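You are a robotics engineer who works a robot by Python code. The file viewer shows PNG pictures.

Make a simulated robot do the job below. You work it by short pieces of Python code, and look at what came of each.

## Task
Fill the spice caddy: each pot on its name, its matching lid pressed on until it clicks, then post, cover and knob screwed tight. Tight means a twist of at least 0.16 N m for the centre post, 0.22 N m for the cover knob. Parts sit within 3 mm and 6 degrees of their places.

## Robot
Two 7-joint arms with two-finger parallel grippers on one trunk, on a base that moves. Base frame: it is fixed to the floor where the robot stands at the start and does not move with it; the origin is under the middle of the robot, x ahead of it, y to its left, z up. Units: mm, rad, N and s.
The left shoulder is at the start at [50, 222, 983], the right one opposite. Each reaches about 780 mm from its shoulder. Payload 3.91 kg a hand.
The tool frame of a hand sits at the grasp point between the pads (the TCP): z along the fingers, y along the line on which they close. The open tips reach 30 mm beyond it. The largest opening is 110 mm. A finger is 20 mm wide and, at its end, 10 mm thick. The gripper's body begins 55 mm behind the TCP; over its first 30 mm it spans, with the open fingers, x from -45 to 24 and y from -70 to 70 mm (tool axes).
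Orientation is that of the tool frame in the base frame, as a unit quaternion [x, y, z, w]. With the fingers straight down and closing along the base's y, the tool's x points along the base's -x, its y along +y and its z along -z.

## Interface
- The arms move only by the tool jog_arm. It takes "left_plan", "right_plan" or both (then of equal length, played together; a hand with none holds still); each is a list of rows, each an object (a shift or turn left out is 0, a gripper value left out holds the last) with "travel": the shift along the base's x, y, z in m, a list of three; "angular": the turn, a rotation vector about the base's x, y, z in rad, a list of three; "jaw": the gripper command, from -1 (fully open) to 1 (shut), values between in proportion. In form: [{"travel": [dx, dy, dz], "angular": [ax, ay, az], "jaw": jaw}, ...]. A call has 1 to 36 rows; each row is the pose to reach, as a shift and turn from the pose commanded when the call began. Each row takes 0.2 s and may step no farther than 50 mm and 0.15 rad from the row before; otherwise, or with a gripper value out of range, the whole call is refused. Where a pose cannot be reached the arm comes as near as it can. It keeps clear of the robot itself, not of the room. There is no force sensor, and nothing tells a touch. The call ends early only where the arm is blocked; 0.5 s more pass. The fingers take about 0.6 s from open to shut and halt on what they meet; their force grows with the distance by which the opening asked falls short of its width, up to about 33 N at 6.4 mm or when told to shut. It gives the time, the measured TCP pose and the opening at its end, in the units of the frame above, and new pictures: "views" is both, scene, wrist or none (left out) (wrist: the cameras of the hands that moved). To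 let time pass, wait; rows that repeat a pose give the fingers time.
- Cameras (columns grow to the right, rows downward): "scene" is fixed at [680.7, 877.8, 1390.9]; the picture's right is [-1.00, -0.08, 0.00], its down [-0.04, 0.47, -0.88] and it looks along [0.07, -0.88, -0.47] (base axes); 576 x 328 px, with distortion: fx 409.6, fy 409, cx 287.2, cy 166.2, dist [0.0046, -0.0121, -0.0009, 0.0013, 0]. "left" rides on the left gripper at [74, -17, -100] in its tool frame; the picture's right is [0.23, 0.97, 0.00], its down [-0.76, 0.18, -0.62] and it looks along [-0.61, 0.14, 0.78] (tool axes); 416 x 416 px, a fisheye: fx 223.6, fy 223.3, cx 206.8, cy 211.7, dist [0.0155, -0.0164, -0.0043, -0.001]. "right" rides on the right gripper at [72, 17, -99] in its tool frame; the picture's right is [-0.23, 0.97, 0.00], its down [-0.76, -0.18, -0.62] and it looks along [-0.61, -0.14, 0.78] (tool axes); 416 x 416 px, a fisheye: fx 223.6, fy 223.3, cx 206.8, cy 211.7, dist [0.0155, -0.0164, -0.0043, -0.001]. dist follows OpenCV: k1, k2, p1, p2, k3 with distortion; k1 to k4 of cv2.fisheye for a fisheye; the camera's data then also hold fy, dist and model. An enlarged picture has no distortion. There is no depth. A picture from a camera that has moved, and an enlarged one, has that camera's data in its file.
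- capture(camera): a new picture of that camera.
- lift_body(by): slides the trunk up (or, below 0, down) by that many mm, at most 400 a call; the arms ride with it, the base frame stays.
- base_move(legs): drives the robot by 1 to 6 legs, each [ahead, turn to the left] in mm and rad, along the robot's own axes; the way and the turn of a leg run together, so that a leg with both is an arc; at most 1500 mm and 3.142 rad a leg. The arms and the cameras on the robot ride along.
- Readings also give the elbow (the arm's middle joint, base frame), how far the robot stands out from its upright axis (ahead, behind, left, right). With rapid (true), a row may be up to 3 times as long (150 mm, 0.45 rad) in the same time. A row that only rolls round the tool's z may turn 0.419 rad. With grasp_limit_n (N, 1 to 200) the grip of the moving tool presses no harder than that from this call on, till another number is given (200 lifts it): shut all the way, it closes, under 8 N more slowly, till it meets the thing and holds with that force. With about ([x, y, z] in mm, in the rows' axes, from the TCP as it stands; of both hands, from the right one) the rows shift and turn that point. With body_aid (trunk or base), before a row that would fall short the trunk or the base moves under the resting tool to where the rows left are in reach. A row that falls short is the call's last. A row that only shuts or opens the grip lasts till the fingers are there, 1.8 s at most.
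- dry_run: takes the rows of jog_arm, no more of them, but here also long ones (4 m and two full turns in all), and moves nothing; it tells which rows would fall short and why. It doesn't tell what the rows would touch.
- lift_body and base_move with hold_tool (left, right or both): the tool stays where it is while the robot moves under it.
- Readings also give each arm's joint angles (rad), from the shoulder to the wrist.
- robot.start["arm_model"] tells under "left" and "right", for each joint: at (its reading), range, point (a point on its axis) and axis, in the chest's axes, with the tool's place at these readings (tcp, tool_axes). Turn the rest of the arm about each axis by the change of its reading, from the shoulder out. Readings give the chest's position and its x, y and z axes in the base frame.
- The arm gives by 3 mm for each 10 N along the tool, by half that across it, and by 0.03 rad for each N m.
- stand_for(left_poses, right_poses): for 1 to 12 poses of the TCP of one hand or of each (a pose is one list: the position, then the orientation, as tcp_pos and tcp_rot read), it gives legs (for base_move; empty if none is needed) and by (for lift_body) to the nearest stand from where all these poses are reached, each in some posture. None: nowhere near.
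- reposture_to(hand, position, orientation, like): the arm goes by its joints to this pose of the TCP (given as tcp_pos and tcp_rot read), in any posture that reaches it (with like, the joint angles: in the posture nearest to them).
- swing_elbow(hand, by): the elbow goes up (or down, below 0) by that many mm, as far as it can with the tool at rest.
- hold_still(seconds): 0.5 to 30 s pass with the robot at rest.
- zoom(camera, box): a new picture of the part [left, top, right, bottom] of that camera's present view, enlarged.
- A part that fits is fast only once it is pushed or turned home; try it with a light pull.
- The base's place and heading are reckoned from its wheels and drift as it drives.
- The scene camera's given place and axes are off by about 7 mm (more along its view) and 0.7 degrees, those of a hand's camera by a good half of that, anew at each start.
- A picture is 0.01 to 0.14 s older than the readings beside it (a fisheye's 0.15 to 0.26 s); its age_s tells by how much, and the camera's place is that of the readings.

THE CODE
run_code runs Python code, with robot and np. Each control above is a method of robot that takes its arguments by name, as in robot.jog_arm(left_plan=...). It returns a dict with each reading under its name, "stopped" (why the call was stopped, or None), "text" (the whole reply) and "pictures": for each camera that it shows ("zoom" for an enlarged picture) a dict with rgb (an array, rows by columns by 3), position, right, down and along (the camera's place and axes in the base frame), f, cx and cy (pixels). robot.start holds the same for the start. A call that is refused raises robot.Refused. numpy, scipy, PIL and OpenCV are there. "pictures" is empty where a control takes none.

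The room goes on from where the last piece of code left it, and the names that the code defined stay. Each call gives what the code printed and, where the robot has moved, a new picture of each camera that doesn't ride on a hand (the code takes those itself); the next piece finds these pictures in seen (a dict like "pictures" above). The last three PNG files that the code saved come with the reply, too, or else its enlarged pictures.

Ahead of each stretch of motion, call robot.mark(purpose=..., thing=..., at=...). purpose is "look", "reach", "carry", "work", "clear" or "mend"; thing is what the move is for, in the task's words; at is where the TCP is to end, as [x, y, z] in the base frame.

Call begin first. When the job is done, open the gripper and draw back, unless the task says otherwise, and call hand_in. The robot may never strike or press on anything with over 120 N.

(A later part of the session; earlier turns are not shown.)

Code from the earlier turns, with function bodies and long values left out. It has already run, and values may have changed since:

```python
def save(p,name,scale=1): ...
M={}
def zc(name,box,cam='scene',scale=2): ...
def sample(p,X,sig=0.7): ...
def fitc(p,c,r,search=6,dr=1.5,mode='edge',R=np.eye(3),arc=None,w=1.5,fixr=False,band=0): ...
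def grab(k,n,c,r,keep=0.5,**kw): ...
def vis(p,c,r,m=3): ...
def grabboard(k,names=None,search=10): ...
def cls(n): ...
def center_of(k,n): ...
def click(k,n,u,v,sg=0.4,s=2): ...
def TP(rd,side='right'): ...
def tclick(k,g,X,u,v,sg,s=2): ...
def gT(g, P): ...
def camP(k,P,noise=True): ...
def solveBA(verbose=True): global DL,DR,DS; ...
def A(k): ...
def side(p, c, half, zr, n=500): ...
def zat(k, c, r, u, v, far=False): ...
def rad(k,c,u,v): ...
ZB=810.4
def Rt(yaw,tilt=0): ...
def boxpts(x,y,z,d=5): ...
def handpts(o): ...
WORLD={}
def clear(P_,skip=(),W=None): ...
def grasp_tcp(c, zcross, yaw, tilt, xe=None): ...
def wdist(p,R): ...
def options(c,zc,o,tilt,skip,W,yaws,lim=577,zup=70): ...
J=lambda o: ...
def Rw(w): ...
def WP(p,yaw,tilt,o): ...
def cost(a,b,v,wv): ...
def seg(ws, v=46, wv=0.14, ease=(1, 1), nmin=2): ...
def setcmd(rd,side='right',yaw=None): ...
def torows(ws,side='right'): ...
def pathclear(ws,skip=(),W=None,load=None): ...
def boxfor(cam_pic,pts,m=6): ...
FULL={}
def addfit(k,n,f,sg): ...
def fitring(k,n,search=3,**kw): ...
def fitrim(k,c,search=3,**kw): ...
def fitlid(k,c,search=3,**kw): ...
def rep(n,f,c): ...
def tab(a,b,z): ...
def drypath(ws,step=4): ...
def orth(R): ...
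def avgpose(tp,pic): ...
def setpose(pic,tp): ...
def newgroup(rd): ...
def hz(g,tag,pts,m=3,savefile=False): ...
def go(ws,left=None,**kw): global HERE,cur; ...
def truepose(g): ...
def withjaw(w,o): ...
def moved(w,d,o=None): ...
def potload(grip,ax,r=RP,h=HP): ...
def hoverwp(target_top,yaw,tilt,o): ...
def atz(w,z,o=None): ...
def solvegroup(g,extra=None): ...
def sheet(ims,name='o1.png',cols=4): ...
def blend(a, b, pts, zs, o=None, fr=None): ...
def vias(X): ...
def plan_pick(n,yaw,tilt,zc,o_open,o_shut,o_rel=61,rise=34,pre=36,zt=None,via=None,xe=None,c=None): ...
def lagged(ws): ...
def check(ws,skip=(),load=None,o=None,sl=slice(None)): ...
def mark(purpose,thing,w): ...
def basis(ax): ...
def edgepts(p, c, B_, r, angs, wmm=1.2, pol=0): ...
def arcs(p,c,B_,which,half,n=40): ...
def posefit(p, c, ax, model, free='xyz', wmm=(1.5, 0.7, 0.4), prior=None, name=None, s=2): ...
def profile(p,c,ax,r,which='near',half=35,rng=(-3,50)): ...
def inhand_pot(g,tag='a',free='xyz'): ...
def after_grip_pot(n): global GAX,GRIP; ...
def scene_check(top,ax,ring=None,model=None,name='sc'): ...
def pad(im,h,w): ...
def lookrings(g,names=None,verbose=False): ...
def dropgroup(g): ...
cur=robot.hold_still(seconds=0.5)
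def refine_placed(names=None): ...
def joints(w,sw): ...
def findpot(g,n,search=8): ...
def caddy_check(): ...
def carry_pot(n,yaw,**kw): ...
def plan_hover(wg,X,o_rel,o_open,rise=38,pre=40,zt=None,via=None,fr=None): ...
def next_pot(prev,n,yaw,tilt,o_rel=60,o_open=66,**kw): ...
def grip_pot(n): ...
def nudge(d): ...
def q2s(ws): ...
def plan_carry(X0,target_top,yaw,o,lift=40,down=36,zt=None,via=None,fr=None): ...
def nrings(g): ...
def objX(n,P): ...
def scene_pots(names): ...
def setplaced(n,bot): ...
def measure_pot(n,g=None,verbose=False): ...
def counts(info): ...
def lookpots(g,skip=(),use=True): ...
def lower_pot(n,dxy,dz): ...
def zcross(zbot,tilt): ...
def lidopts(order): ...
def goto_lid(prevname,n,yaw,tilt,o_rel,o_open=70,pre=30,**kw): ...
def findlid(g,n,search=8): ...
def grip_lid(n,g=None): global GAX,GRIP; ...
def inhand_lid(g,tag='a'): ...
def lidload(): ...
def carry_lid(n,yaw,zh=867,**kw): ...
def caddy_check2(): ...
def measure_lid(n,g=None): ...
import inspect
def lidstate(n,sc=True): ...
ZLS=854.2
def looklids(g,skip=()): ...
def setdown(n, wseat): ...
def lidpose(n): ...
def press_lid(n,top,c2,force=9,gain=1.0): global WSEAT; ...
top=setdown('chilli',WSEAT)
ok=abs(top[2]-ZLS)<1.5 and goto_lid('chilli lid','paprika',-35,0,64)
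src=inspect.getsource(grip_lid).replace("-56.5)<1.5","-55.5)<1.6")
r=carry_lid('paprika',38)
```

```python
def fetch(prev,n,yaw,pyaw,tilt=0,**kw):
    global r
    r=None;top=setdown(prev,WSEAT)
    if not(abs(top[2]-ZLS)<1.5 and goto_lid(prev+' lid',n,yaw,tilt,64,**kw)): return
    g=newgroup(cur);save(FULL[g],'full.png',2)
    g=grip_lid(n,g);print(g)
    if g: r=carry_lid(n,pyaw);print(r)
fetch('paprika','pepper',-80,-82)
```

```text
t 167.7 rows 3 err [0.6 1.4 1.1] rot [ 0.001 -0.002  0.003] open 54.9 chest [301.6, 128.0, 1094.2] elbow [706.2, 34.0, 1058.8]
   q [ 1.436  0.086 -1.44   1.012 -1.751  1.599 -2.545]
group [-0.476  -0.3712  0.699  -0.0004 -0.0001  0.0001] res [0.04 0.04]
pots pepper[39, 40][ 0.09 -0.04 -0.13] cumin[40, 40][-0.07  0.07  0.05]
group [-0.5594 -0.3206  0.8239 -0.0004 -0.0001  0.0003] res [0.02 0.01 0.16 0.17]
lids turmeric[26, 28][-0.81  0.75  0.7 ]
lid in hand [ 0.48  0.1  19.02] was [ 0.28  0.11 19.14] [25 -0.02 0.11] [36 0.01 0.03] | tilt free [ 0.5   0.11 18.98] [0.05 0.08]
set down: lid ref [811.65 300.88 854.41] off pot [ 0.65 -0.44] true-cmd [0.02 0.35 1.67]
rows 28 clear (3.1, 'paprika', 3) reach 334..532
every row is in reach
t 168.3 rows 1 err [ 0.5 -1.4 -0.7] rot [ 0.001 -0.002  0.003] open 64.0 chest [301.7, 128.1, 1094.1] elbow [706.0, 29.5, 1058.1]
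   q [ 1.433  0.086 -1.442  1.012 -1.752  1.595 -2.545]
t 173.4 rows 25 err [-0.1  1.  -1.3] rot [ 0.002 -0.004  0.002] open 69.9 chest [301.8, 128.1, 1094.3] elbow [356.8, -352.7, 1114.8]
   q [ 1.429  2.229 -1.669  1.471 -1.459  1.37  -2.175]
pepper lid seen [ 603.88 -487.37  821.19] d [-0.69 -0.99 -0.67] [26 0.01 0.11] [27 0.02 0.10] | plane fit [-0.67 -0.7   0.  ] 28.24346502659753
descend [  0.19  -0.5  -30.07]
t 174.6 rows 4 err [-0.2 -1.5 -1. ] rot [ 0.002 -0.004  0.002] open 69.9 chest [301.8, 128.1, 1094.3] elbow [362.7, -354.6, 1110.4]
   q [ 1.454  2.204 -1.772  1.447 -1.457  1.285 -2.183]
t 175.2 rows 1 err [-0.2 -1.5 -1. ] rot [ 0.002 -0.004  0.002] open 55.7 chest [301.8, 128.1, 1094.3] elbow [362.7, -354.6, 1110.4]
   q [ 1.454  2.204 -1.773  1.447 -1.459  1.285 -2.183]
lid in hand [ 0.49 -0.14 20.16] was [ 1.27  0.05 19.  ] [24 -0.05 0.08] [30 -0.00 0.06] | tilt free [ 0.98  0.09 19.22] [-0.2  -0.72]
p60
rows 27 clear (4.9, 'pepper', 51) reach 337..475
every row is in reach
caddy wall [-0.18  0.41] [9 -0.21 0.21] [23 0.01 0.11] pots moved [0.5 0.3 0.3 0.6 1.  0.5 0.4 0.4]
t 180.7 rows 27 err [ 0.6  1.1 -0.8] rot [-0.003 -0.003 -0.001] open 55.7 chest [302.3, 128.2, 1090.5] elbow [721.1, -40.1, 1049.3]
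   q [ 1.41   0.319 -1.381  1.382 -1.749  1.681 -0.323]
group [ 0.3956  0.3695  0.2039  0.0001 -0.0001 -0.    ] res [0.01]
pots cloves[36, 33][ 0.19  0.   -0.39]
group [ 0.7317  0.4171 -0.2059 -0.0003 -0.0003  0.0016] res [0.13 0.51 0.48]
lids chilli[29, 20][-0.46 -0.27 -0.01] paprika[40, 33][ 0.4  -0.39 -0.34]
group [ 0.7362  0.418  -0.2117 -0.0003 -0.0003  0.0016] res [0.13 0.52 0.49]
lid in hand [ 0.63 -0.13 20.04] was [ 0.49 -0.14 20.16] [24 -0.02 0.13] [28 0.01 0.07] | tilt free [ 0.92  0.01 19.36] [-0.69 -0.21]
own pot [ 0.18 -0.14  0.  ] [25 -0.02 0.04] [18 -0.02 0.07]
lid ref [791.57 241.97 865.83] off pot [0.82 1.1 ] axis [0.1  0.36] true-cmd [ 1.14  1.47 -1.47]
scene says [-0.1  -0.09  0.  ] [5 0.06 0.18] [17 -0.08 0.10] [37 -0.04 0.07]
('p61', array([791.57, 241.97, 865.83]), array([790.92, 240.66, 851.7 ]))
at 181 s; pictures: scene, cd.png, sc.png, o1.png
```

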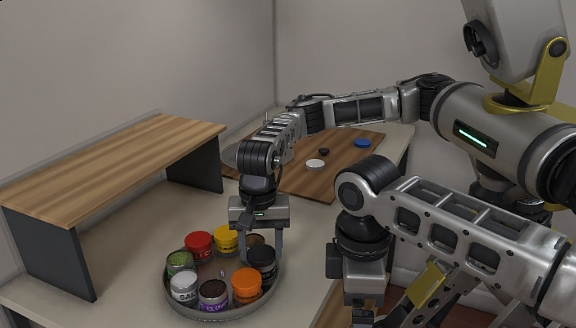

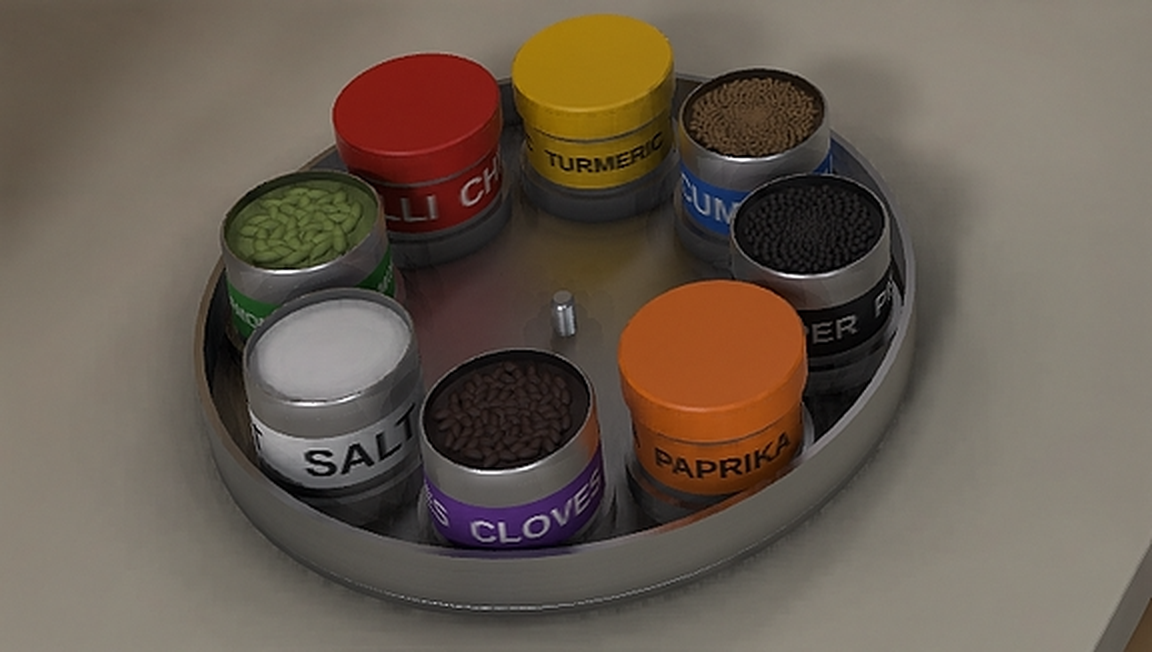

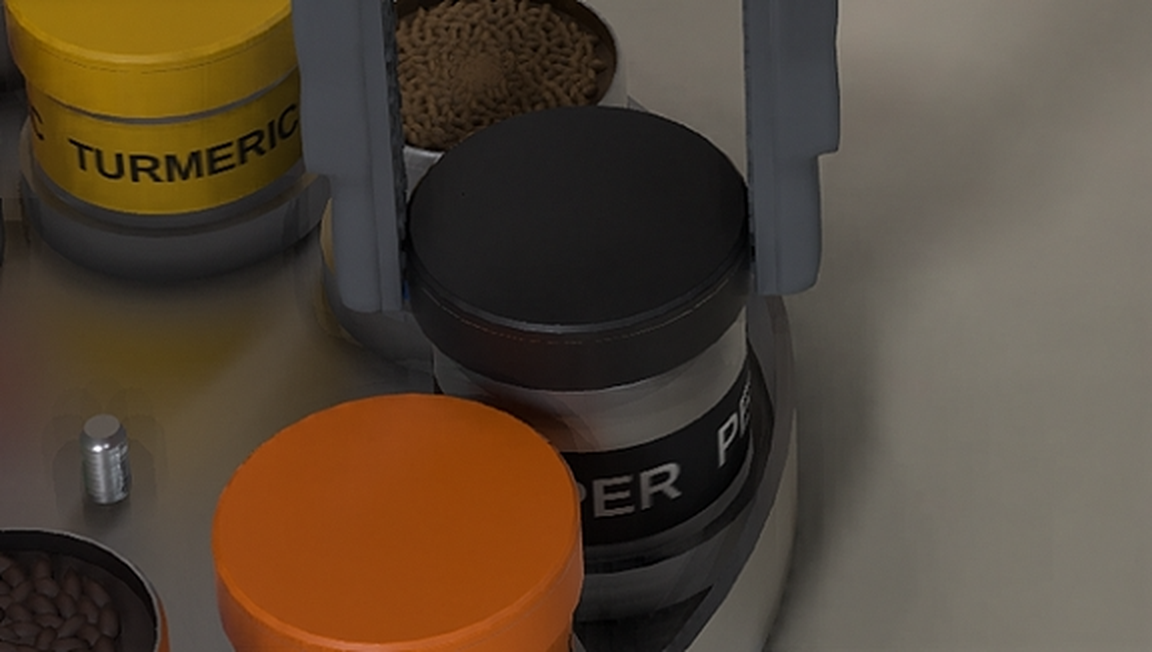

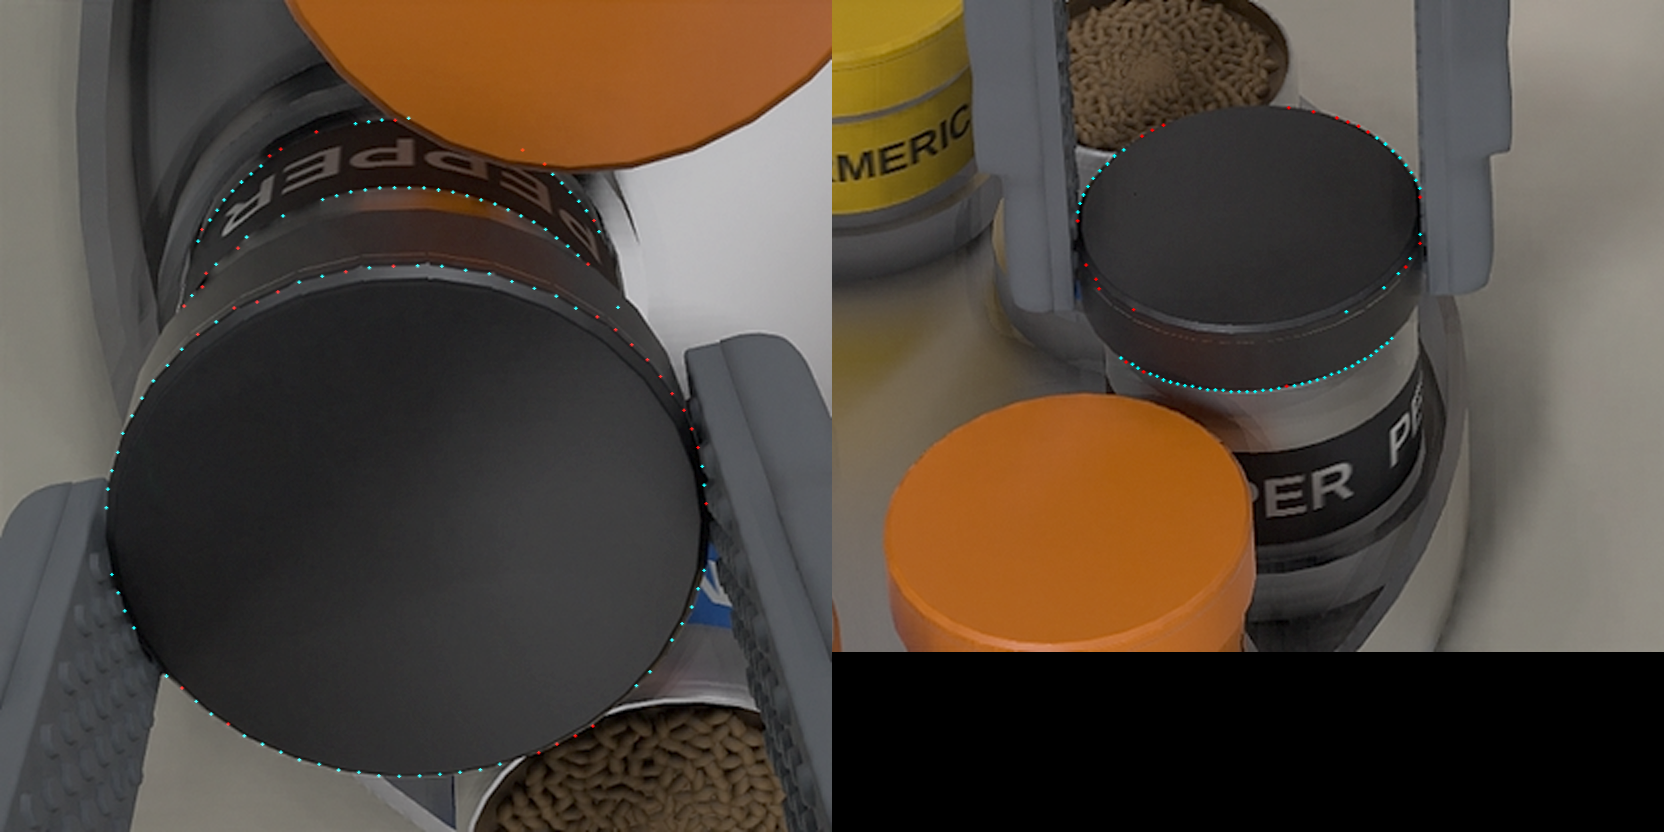

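```python
print(press_lid('pepper',r[1],r[2]))
```

```text
correction [-0.75 -1.24] dz -11.632400465552678
t 181.9 rows 4 err [ 0.1  1.  -1.2] rot [-0.003 -0.003 -0.001] open 55.7 chest [302.3, 128.3, 1090.5] elbow [717.8, -39.1, 1048.8]
   q [ 1.398  0.326 -1.388  1.391 -1.758  1.669 -0.321]
t 183.0 rows 5 err [0.8 1.  5.9] rot [ 0.    -0.006 -0.001] open 55.7 chest [301.5, 129.1, 1090.7] elbow [718.7, -41.6, 1043.2]
   q [ 1.388  0.328 -1.393  1.391 -1.766  1.655 -0.323]
group [-0.2158 -0.0162  0.1232  0.0004  0.0004 -0.0017] res [0.08 0.08]
pots cardamom[33, 26][-1.17  0.62  1.01] cloves[38, 37][ 0.54  0.01 -1.09]
group [-0.1963  0.0011  0.1873 -0.0002  0.0002 -0.0011] res [0.2  0.07 0.84 0.45]
lids chilli[26, 23][-0.79 -0.3  -0.18] paprika[40, 35][ 0.4  -0.43 -0.67]
lid in hand [ 0.87  0.03 19.82] was [ 0.49 -0.14 20.16] [19 0.03 0.09] [25 -0.00 0.09] | tilt free [ 0.89  0.03 19.42] [-0.74 -0.41]
lid ref [790.59 240.03 853.06] off pot [-0.15 -0.78] true-cmd [0.68 0.34 6.06]
t 183.9 rows 4 err [ 0.7  1.6 -1.5] rot [-0.003 -0.003  0.002] open 55.7 chest [303.3, 129.0, 1090.5] elbow [719.8, -38.6, 1046.2]
   q [ 1.398  0.326 -1.388  1.395 -1.758  1.669 -0.318]
group [-0.0664 -0.0213 -0.4177  0.0005  0.0008 -0.0024] res [0.11 0.11]
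pots cardamom[33, 28][-1.2   0.65  1.1 ] cloves[38, 37][ 0.29 -0.03 -0.71]
group [ 0.0188  0.0166 -0.4864 -0.0001  0.0004 -0.0019] res [0.24 0.07 0.78 0.48]
lids chilli[28, 21][-0.88 -0.19  0.12] paprika[39, 31][ 0.28 -0.52 -0.46]
lid in hand [ 0.99  0.14 19.49] was [ 0.49 -0.14 20.16] [20 0.05 0.12] [28 -0.00 0.06] | tilt free [ 0.93  0.07 19.27] [-0.38 -0.24]
lid ref [790.04 240.76 858.76] off pot [-0.69 -0.05] true-cmd [ 0.11  1.01 -1.37]
True
at 184 s; pictures: scene, sc1.png, o1.png, o2.png
```

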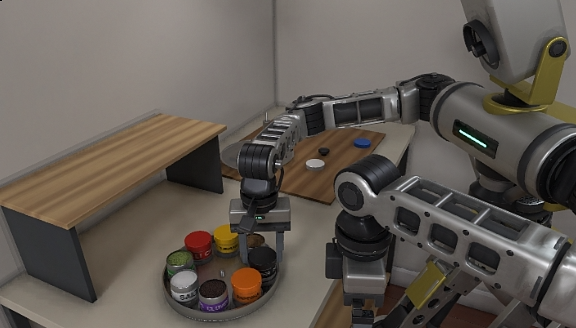

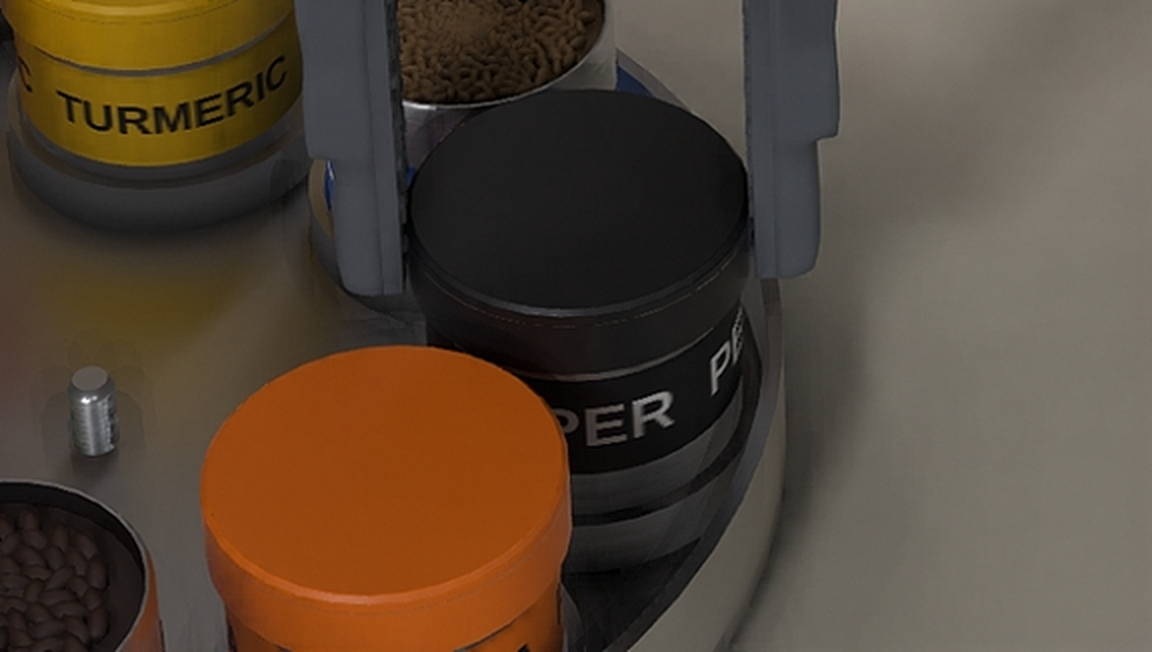

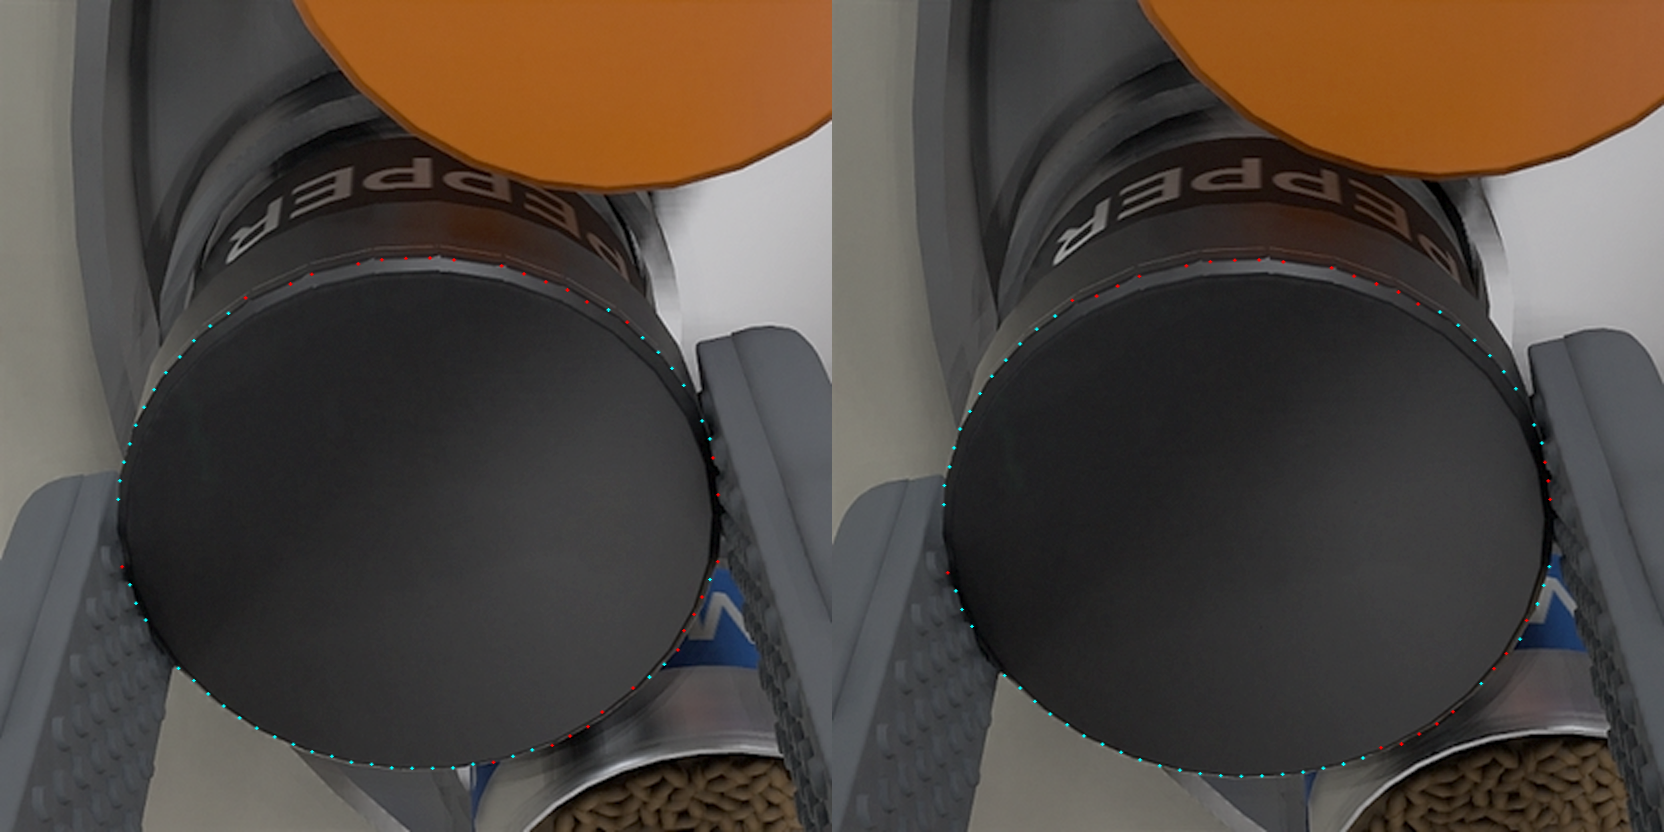

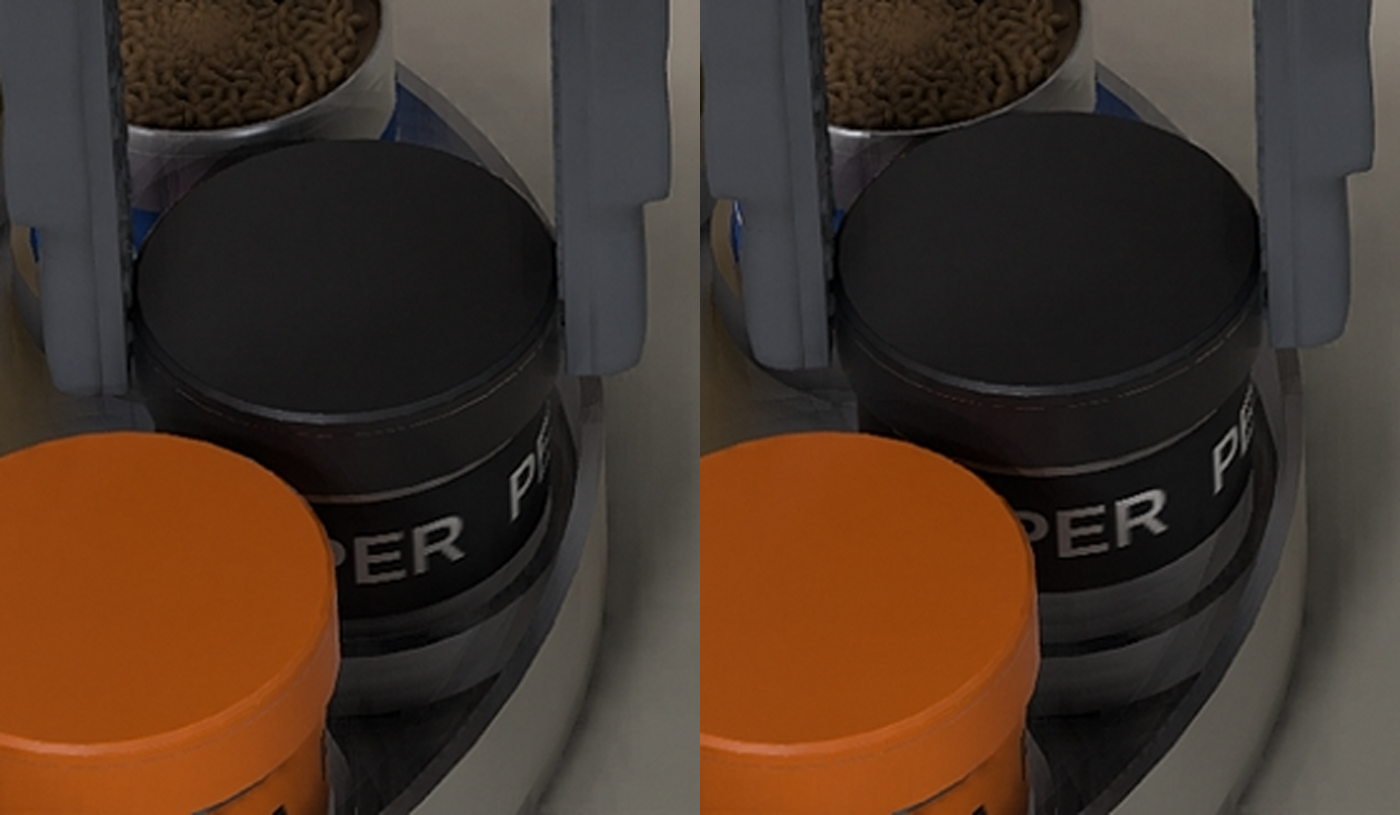

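```python
WSEAT=moved(WSEAT,[0,0,-1])
fetch('pepper','cumin',-72,-42)
```

```text
t 184.8 rows 3 err [ 1.  -0.2  0.3] rot [-0.001 -0.004  0.   ] open 55.7 chest [303.2, 129.0, 1090.6] elbow [718.1, -39.7, 1039.0]
   q [ 1.389  0.328 -1.393  1.395 -1.765  1.656 -0.321]
group [ 0.2163  0.0551  0.1216  0.     -0.     -0.    ] res [0.]
pots cloves[37, 36][ 0.33  0.03 -0.6 ]
group [ 0.5271  0.088  -0.2214 -0.0003 -0.0003  0.0014] res [0.12 0.46 0.47]
lids chilli[25, 23][-0.98  0.24  0.52] paprika[39, 36][ 0.48 -0.36 -0.63]
lid in hand [ 0.94  0.11 19.59] was [ 0.49 -0.14 20.16] [20 0.04 0.10] [25 -0.02 0.08] | tilt free [ 0.94  0.07 19.27] [-0.74 -0.2 ]
set down: lid ref [790.65 240.32 853.68] off pot [-0.09 -0.49] true-cmd [ 0.71  0.6  -0.35]
rows 27 clear (2.5, 'pepper', 3) reach 344..474
every row is in reach
t 185.4 rows 1 err [ 0.9 -0.1  0.4] rot [ 0.    -0.003  0.   ] open 63.9 chest [303.2, 129.0, 1090.6] elbow [720.4, -40.4, 1040.5]
   q [ 1.389  0.328 -1.393  1.393 -1.765  1.658 -0.321]
t 190.3 rows 24 err [ 2.   1.7 -0.6] rot [-0.     0.003 -0.   ] open 70.0 chest [302.4, 128.9, 1095.9] elbow [276.2, -324.5, 1125.4]
   q [ 1.426  2.517 -1.689  1.918 -1.527  1.342 -2.149]
cumin lid seen [ 541.41 -412.4   822.13] d [0.64 0.19 0.26] [28 -0.00 0.09] [40 0.00 0.03] | plane fit [0.62 0.03 0.  ] 28.480859909370754
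descend [  0.02  -1.18 -29.35]
t 191.4 rows 4 err [-0.2 -0.   0.2] rot [ 0.001  0.004 -0.   ] open 70.0 chest [302.4, 128.8, 1095.9] elbow [280.3, -323.0, 1116.8]
   q [ 1.447  2.492 -1.785  1.892 -1.567  1.269 -2.15 ]
t 192.0 rows 1 err [-0.1 -0.   0.2] rot [ 0.001  0.004 -0.   ] open 55.4 chest [302.4, 128.9, 1095.9] elbow [280.5, -326.2, 1119.9]
   q [ 1.447  2.492 -1.785  1.892 -1.567  1.269 -2.15 ]
lid in hand [ 0.73  0.01 20.92] was [ 0.62 -0.01 21.07] [25 -0.01 0.08] [34 0.02 0.05] | tilt free [ 0.88  0.02 20.63] [-0.08 -0.35]
p66
rows 25 clear (5.2, 'cumin', 50) reach 336..464
every row is in reach
caddy wall [-0.32  0.4 ] [9 -0.17 0.17] [20 0.02 0.11] pots moved [0.5 0.4 0.3 0.3 1.  0.3 0.4]
t 197.1 rows 25 err [ 0.  -1.1 -1.8] rot [0.003 0.001 0.003] open 55.4 chest [303.0, 129.0, 1090.1] elbow [721.8, -84.0, 1049.1]
   q [ 1.401  0.489 -1.361  1.454 -1.735  1.677 -1.122]
group [-0.196  -0.0477 -0.2614  0.0006  0.0009 -0.0013] res [0.09 0.08]
pots cloves[38, 30][ 0.42  0.35 -0.74]
group [-0.0037  0.1058 -0.2217 -0.0002  0.0002 -0.0005] res [0.07 0.45 0.11]
lids paprika[17, 29][ 0.43 -0.17 -0.65] pepper[35, 31][-0.02  0.   -0.56]
group [-0.0252  0.0903 -0.1961 -0.0002  0.0002 -0.0005] res [0.07 0.46 0.11]
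lid in hand [ 0.65  0.02 21.18] was [ 0.73  0.01 20.92] [17 0.00 0.16] [35 0.02 0.06] | tilt free [ 0.77 -0.12 20.96] [-0.57 -0.84]
own pot [-0.15  0.06  0.  ] [30 0.02 0.04] [16 -0.07 0.09]
lid ref [818.1  183.55 866.02] off pot [-0.09 -0.95] axis [-0.14 -0.2 ] true-cmd [ 0.29 -0.86 -1.29]
scene says [-0.1  -0.09 -0.  ] [22 0.03 0.07] [21 -0.01 0.10] [1 -0.28 0.28]
('p67', array([818.1 , 183.55, 866.02]), array([818.07, 184.6 , 851.7 ]))
at 197 s; pictures: scene, cd.png, sc.png, o1.png
```

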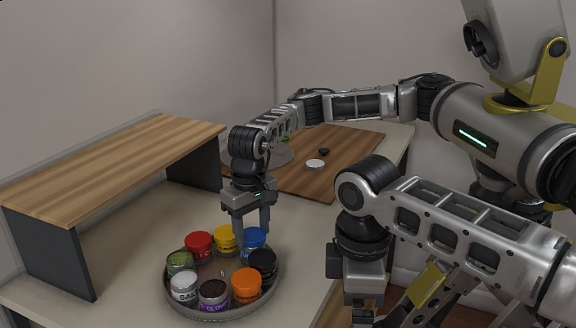

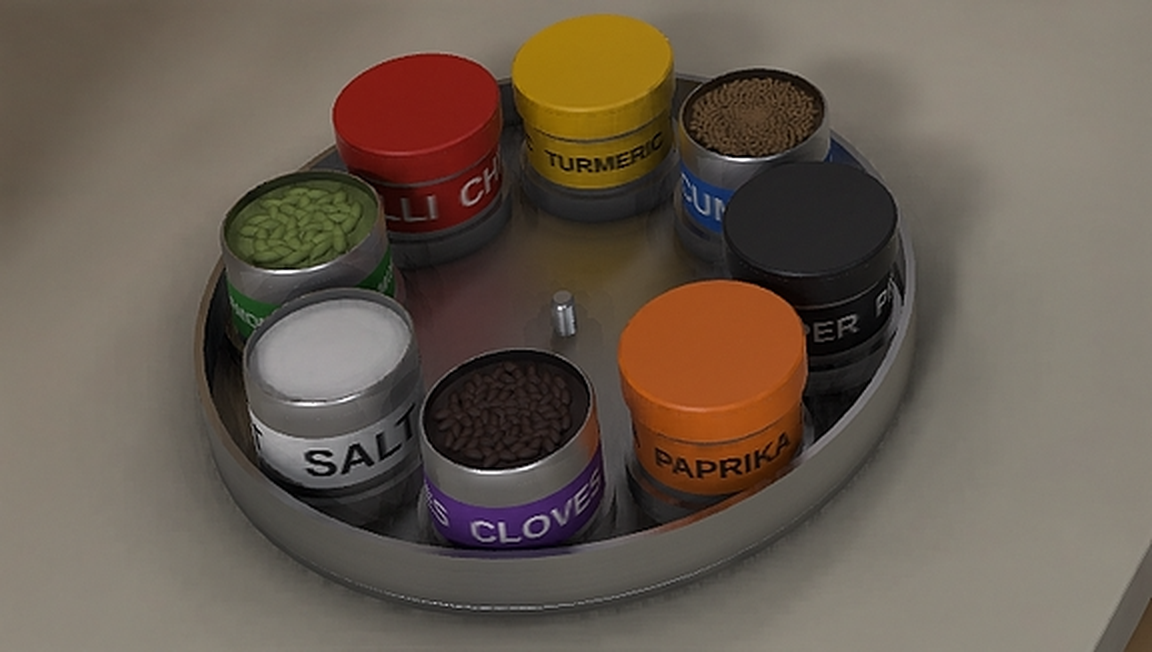

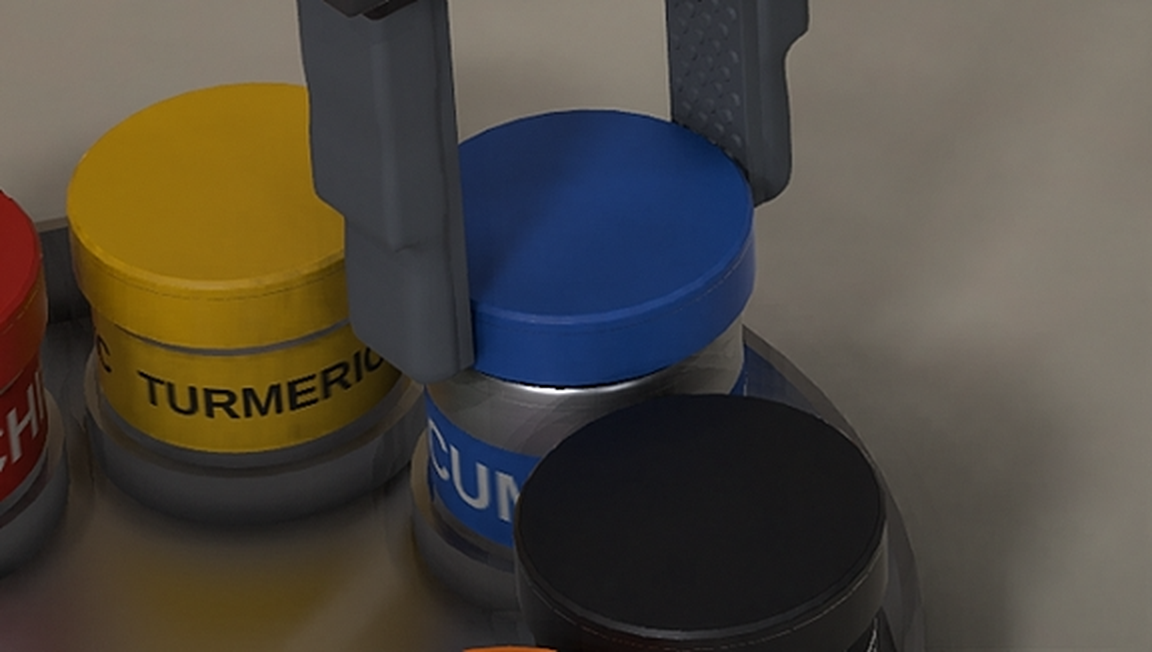

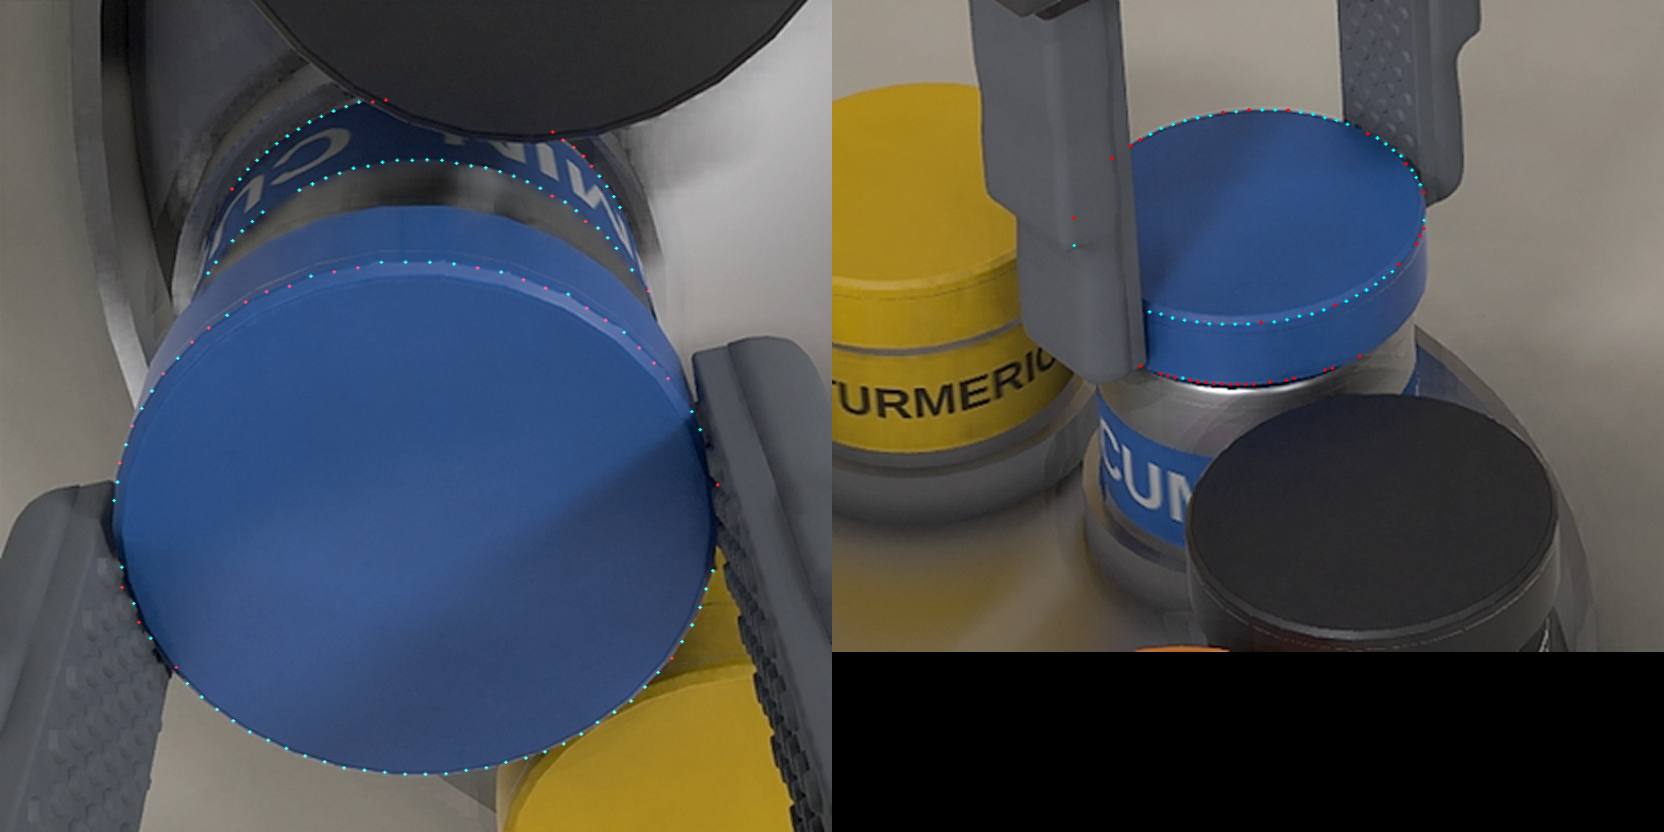

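```python
ZLS=853.9
print(press_lid('cumin',r[1],r[2]))
```

```text
correction [0.05 1.02] dz -12.115073719362158
t 198.2 rows 4 err [ 0.6 -1.9 -1.2] rot [0.001 0.002 0.003] open 55.4 chest [303.0, 128.9, 1090.1] elbow [722.1, -86.5, 1046.2]
   q [ 1.389  0.483 -1.37   1.445 -1.744  1.663 -1.126]
t 199.3 rows 5 err [-0.4 -0.1  7.5] rot [-0.002  0.001  0.003] open 55.4 chest [300.3, 128.0, 1091.0] elbow [718.6, -86.6, 1042.4]
   q [ 1.381  0.482 -1.374  1.438 -1.752  1.656 -1.129]
group [ 0.5149 -0.6604 -0.1383  0.0006  0.0008 -0.0016] res [0.08 0.08]
pots cloves[36, 38][ 0.5   0.43 -0.78]
group [ 0.676  -0.512  -0.094  -0.0002  0.0001 -0.0009] res [0.09 0.49 0.1 ]
lids paprika[24, 29][ 0.35 -0.29 -0.4 ] pepper[32, 28][-0.06 -0.02 -0.31]
lid in hand [ 0.52 -0.07 21.31] was [ 0.73  0.01 20.92] [27 -0.02 0.11] [28 -0.01 0.08] | tilt free [ 0.74 -0.08 20.9 ] [-0.45 -0.55]
lid ref [818.53 184.24 853.57] off pot [ 0.31 -0.3 ] true-cmd [ 0.5  -0.79  7.77]
t 200.2 rows 4 err [-0.6 -1.4 -1.2] rot [-0.003  0.003  0.001] open 55.4 chest [303.3, 128.6, 1089.9] elbow [718.3, -85.7, 1042.7]
   q [ 1.389  0.482 -1.372  1.445 -1.744  1.667 -1.124]
group [ 0.6203  0.3144 -0.7046  0.0004  0.0008 -0.0007] res [0.06 0.06]
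pots cloves[33, 35][ 0.46  0.4  -0.7 ]
group [ 0.6868  0.3619 -0.5497 -0.0004  0.0003 -0.0003] res [0.07 0.46 0.23]
lids paprika[30, 34][ 0.32 -0.28 -0.36] pepper[35, 32][-0.17  0.01 -0.33]
lid in hand [ 0.44  0.01 21.38] was [ 0.73  0.01 20.92] [17 -0.04 0.15] [35 0.01 0.04] | tilt free [ 0.83 -0.05 20.79] [-0.25 -0.53]
lid ref [818.36 184.36 856.69] off pot [ 0.14 -0.18] true-cmd [ 0.25 -0.64 -1.83]
True
at 200 s; pictures: scene, sc1.png, o1.png, o2.png
```

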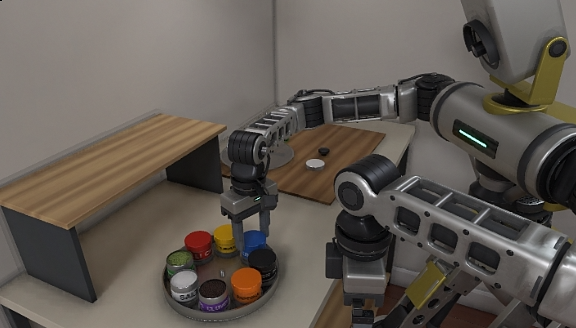

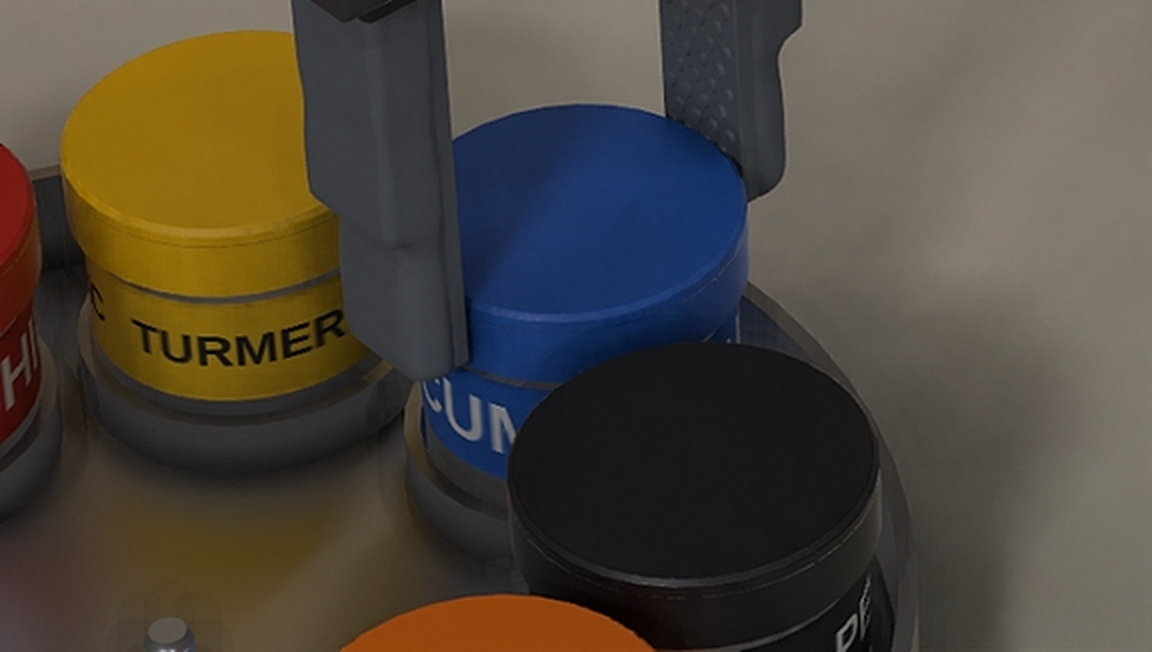

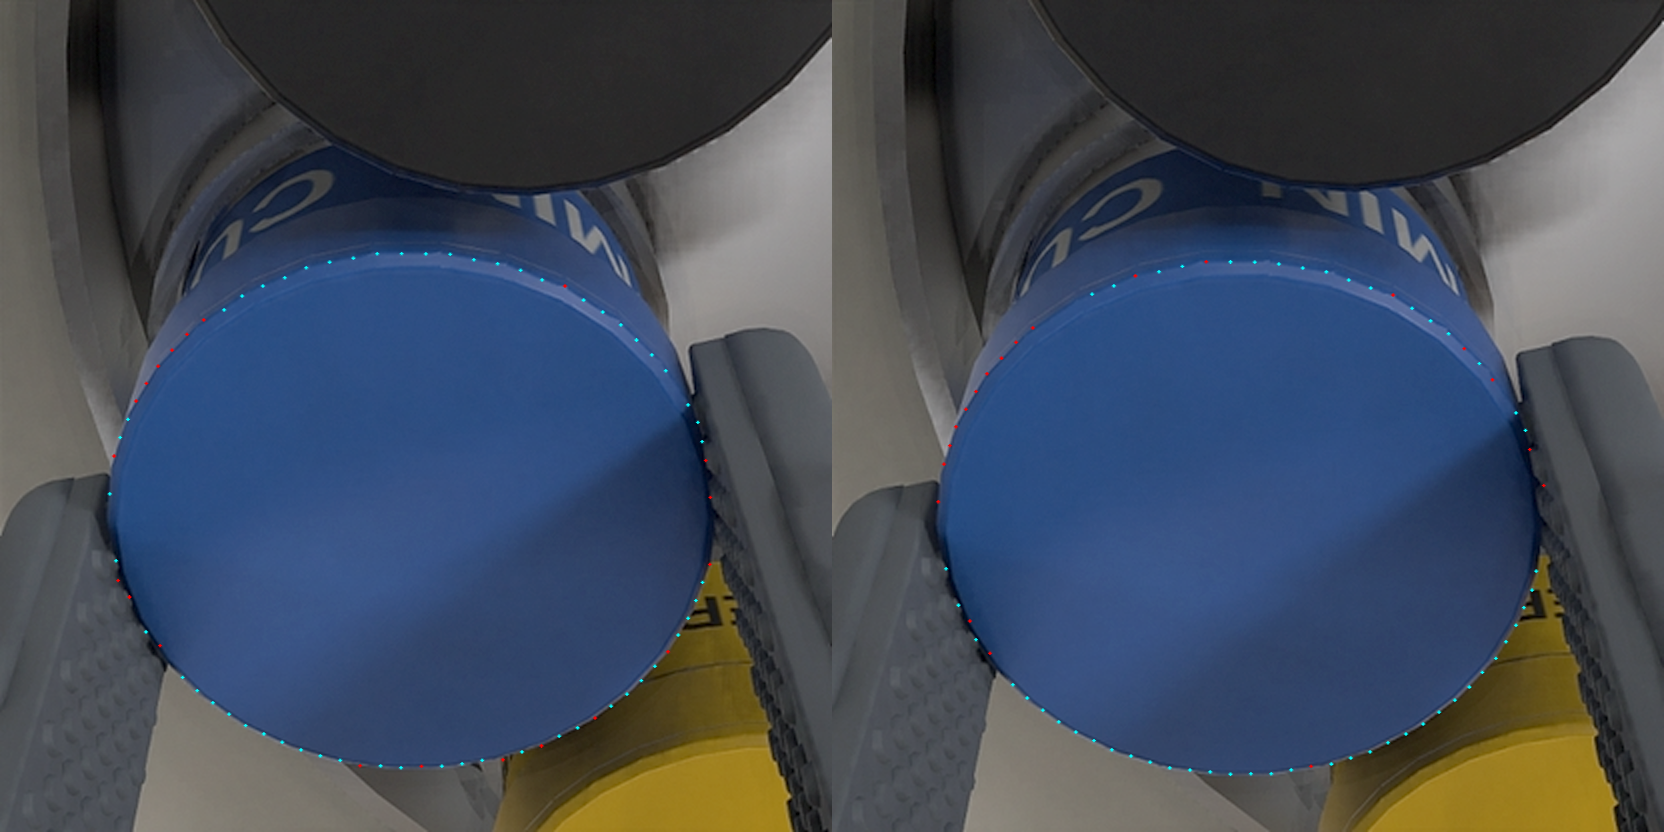

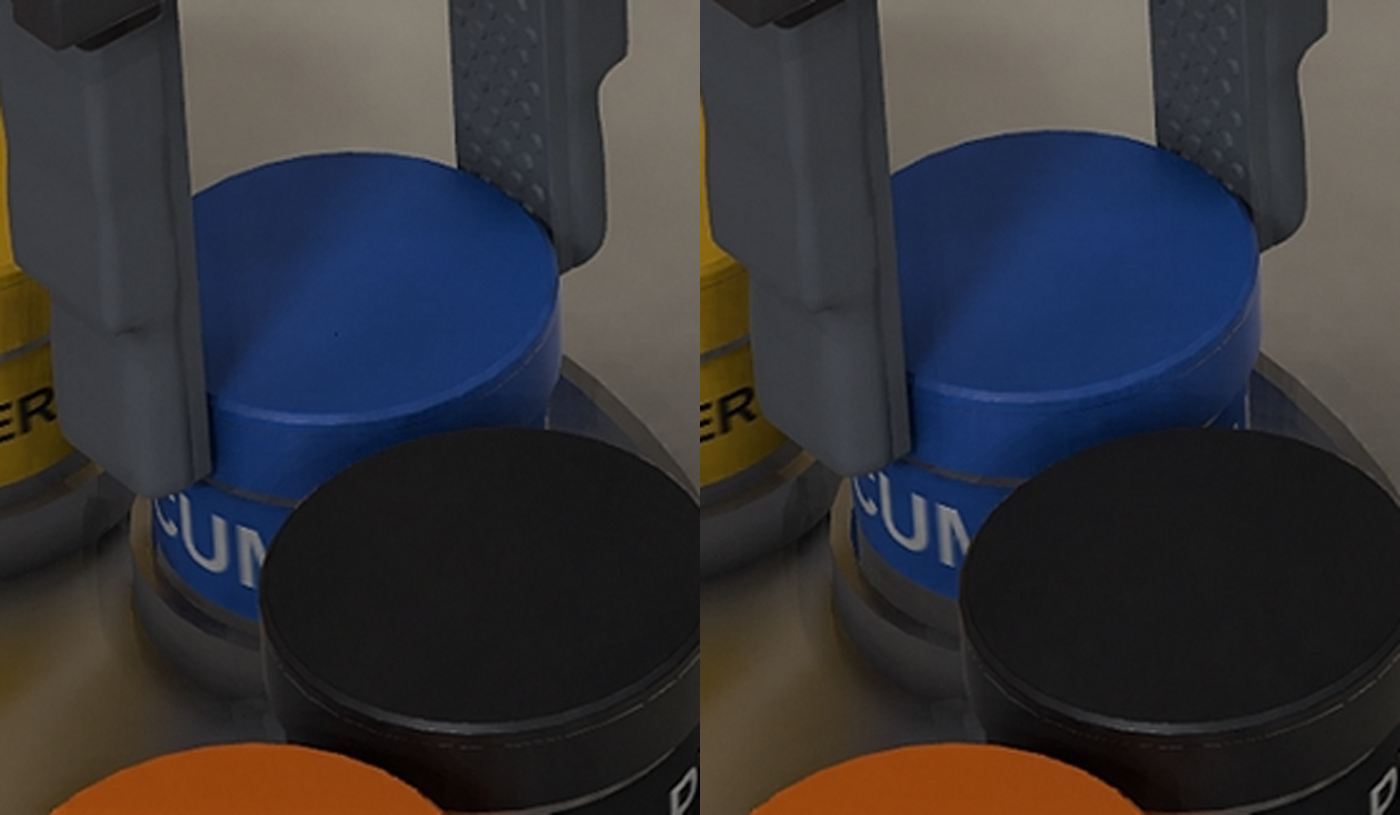

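```python
top=setdown('cumin',WSEAT)
fmt=lambda o:[(a,b,float(c),d) for a,b,c,d in o]
for tilt in (24,26,28,30):
    print(tilt,'pick',fmt(options(M['Lcloves'],zcross(ZB,tilt),70,tilt,('Lcloves',),WORLD,range(-90,-29,5),lim=580,zup=60)))
    print(tilt,'place',fmt(options(np.r_[M['cloves@'][:2],0],zcross(ZLS-11.4,tilt),64,tilt,('cloves',),WORLD,range(-30,31,5),zup=60,lim=580)))
```

```text
t 200.9 rows 3 err [ 0.8 -1.  -0.3] rot [-0.002  0.001  0.001] open 55.4 chest [303.1, 128.5, 1090.1] elbow [718.9, -86.7, 1041.4]
   q [ 1.382  0.482 -1.375  1.443 -1.751  1.658 -1.124]
group [-0.5121  0.1236  1.6534  0.0008  0.0001 -0.0009] res [0.06 0.07]
pots cloves[35, 33][ 0.57  0.39 -0.81]
group [-0.3782  0.2218  1.6846  0.0004  0.     -0.    ] res [0.05 0.55 0.21]
lids paprika[22, 27][ 0.53 -0.18 -0.76] pepper[32, 30][ 0.04  0.12 -0.87]
lid in hand [ 0.51  0.06 21.22] was [ 0.73  0.01 20.92] [17 -0.01 0.13] [37 0.00 0.06] | tilt free [ 0.8  -0.04 20.77] [-0.44 -0.6 ]
set down: lid ref [818.51 184.56 855.34] off pot [0.29 0.02] true-cmd [ 0.36 -0.56  1.66]
24 pick []
24 place [(-30, 572, -0.9, 'paprika'), (-25, 565, 1.6, 'paprika'), (-20, 558, 4.6, 'paprika'), (-15, 551, 7.9, 'paprika'), (-10, 544, 11.0, 'paprika'), (-5, 538, 13.9, 'paprika'), (0, 532, 16.3, 'paprika'), (5, 527, 18.1, 'caddy'), (10, 522, 17.1, 'salt'), (15, 518, 14.1, 'salt'), (20, 515, 10.6, 'salt'), (25, 512, 7.0, 'salt'), (30, 510, 3.7, 'salt')]
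26 pick [(-55, 580, 31.8, 'post'), (-50, 580, 34.4, 'post')]
26 place [(-30, 571, -1.1, 'paprika'), (-25, 563, 1.2, 'paprika'), (-20, 556, 4.2, 'paprika'), (-15, 548, 7.4, 'paprika'), (-10, 541, 10.5, 'paprika'), (-5, 534, 13.3, 'paprika'), (0, 528, 15.5, 'paprika'), (5, 522, 17.5, 'paprika'), (10, 517, 17.4, 'salt'), (15, 513, 14.3, 'salt'), (20, 509, 10.9, 'salt'), (25, 506, 7.3, 'salt'), (30, 503, 4.0, 'salt')]
28 pick [(-70, 578, 26.6, 'pin'), (-65, 576, 26.4, 'pin'), (-60, 574, 28.6, 'pin'), (-55, 573, 30.1, 'post'), (-50, 574, 33.2, 'post'), (-45, 575, 37.9, 'post'), (-40, 576, 43.6, 'post'), (-35, 579, 48.8, 'post')]
28 place [(-30, 570, -1.3, 'paprika'), (-25, 562, 0.9, 'paprika'), (-20, 554, 3.8, 'paprika'), (-15, 546, 6.9, 'paprika'), (-10, 538, 10.0, 'paprika'), (-5, 531, 12.7, 'paprika'), (0, 524, 14.6, 'paprika'), (5, 518, 16.6, 'paprika'), (10, 512, 17.7, 'salt'), (15, 507, 14.6, 'salt'), (20, 503, 11.2, 'salt'), (25, 499, 7.6, 'salt'), (30, 497, 4.4, 'salt')]
30 pick [(-75, 576, 26.1, 'pin'), (-70, 573, 23.3, 'pin'), (-65, 570, 24.0, 'pin'), (-60, 568, 26.5, 'post'), (-55, 567, 28.5, 'post'), (-50, 567, 32.2, 'post'), (-45, 568, 37.4, 'post'), (-40, 570, 43.4, 'post'), (-35, 573, 48.8, 'post'), (-30, 577, 52.6, 'pin')]
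30 place [(-30, 570, -1.5, 'paprika'), (-25, 561, 0.6, 'paprika'), (-20, 552, 3.5, 'paprika'), (-15, 543, 6.4, 'paprika'), (-10, 535, 9.5, 'paprika'), (-5, 527, 12.1, 'paprika'), (0, 520, 13.8, 'paprika'), (5, 513, 15.8, 'paprika'), (10, 507, 18.0, 'salt'), (15, 502, 14.9, 'salt'), (20, 497, 11.5, 'salt'), (25, 493, 8.0, 'salt'), (30, 491, 4.9, 'salt')]
at 201 s; pictures: scene, 807_zoom.png, 808_zoom.png, 809_zoom.png
```

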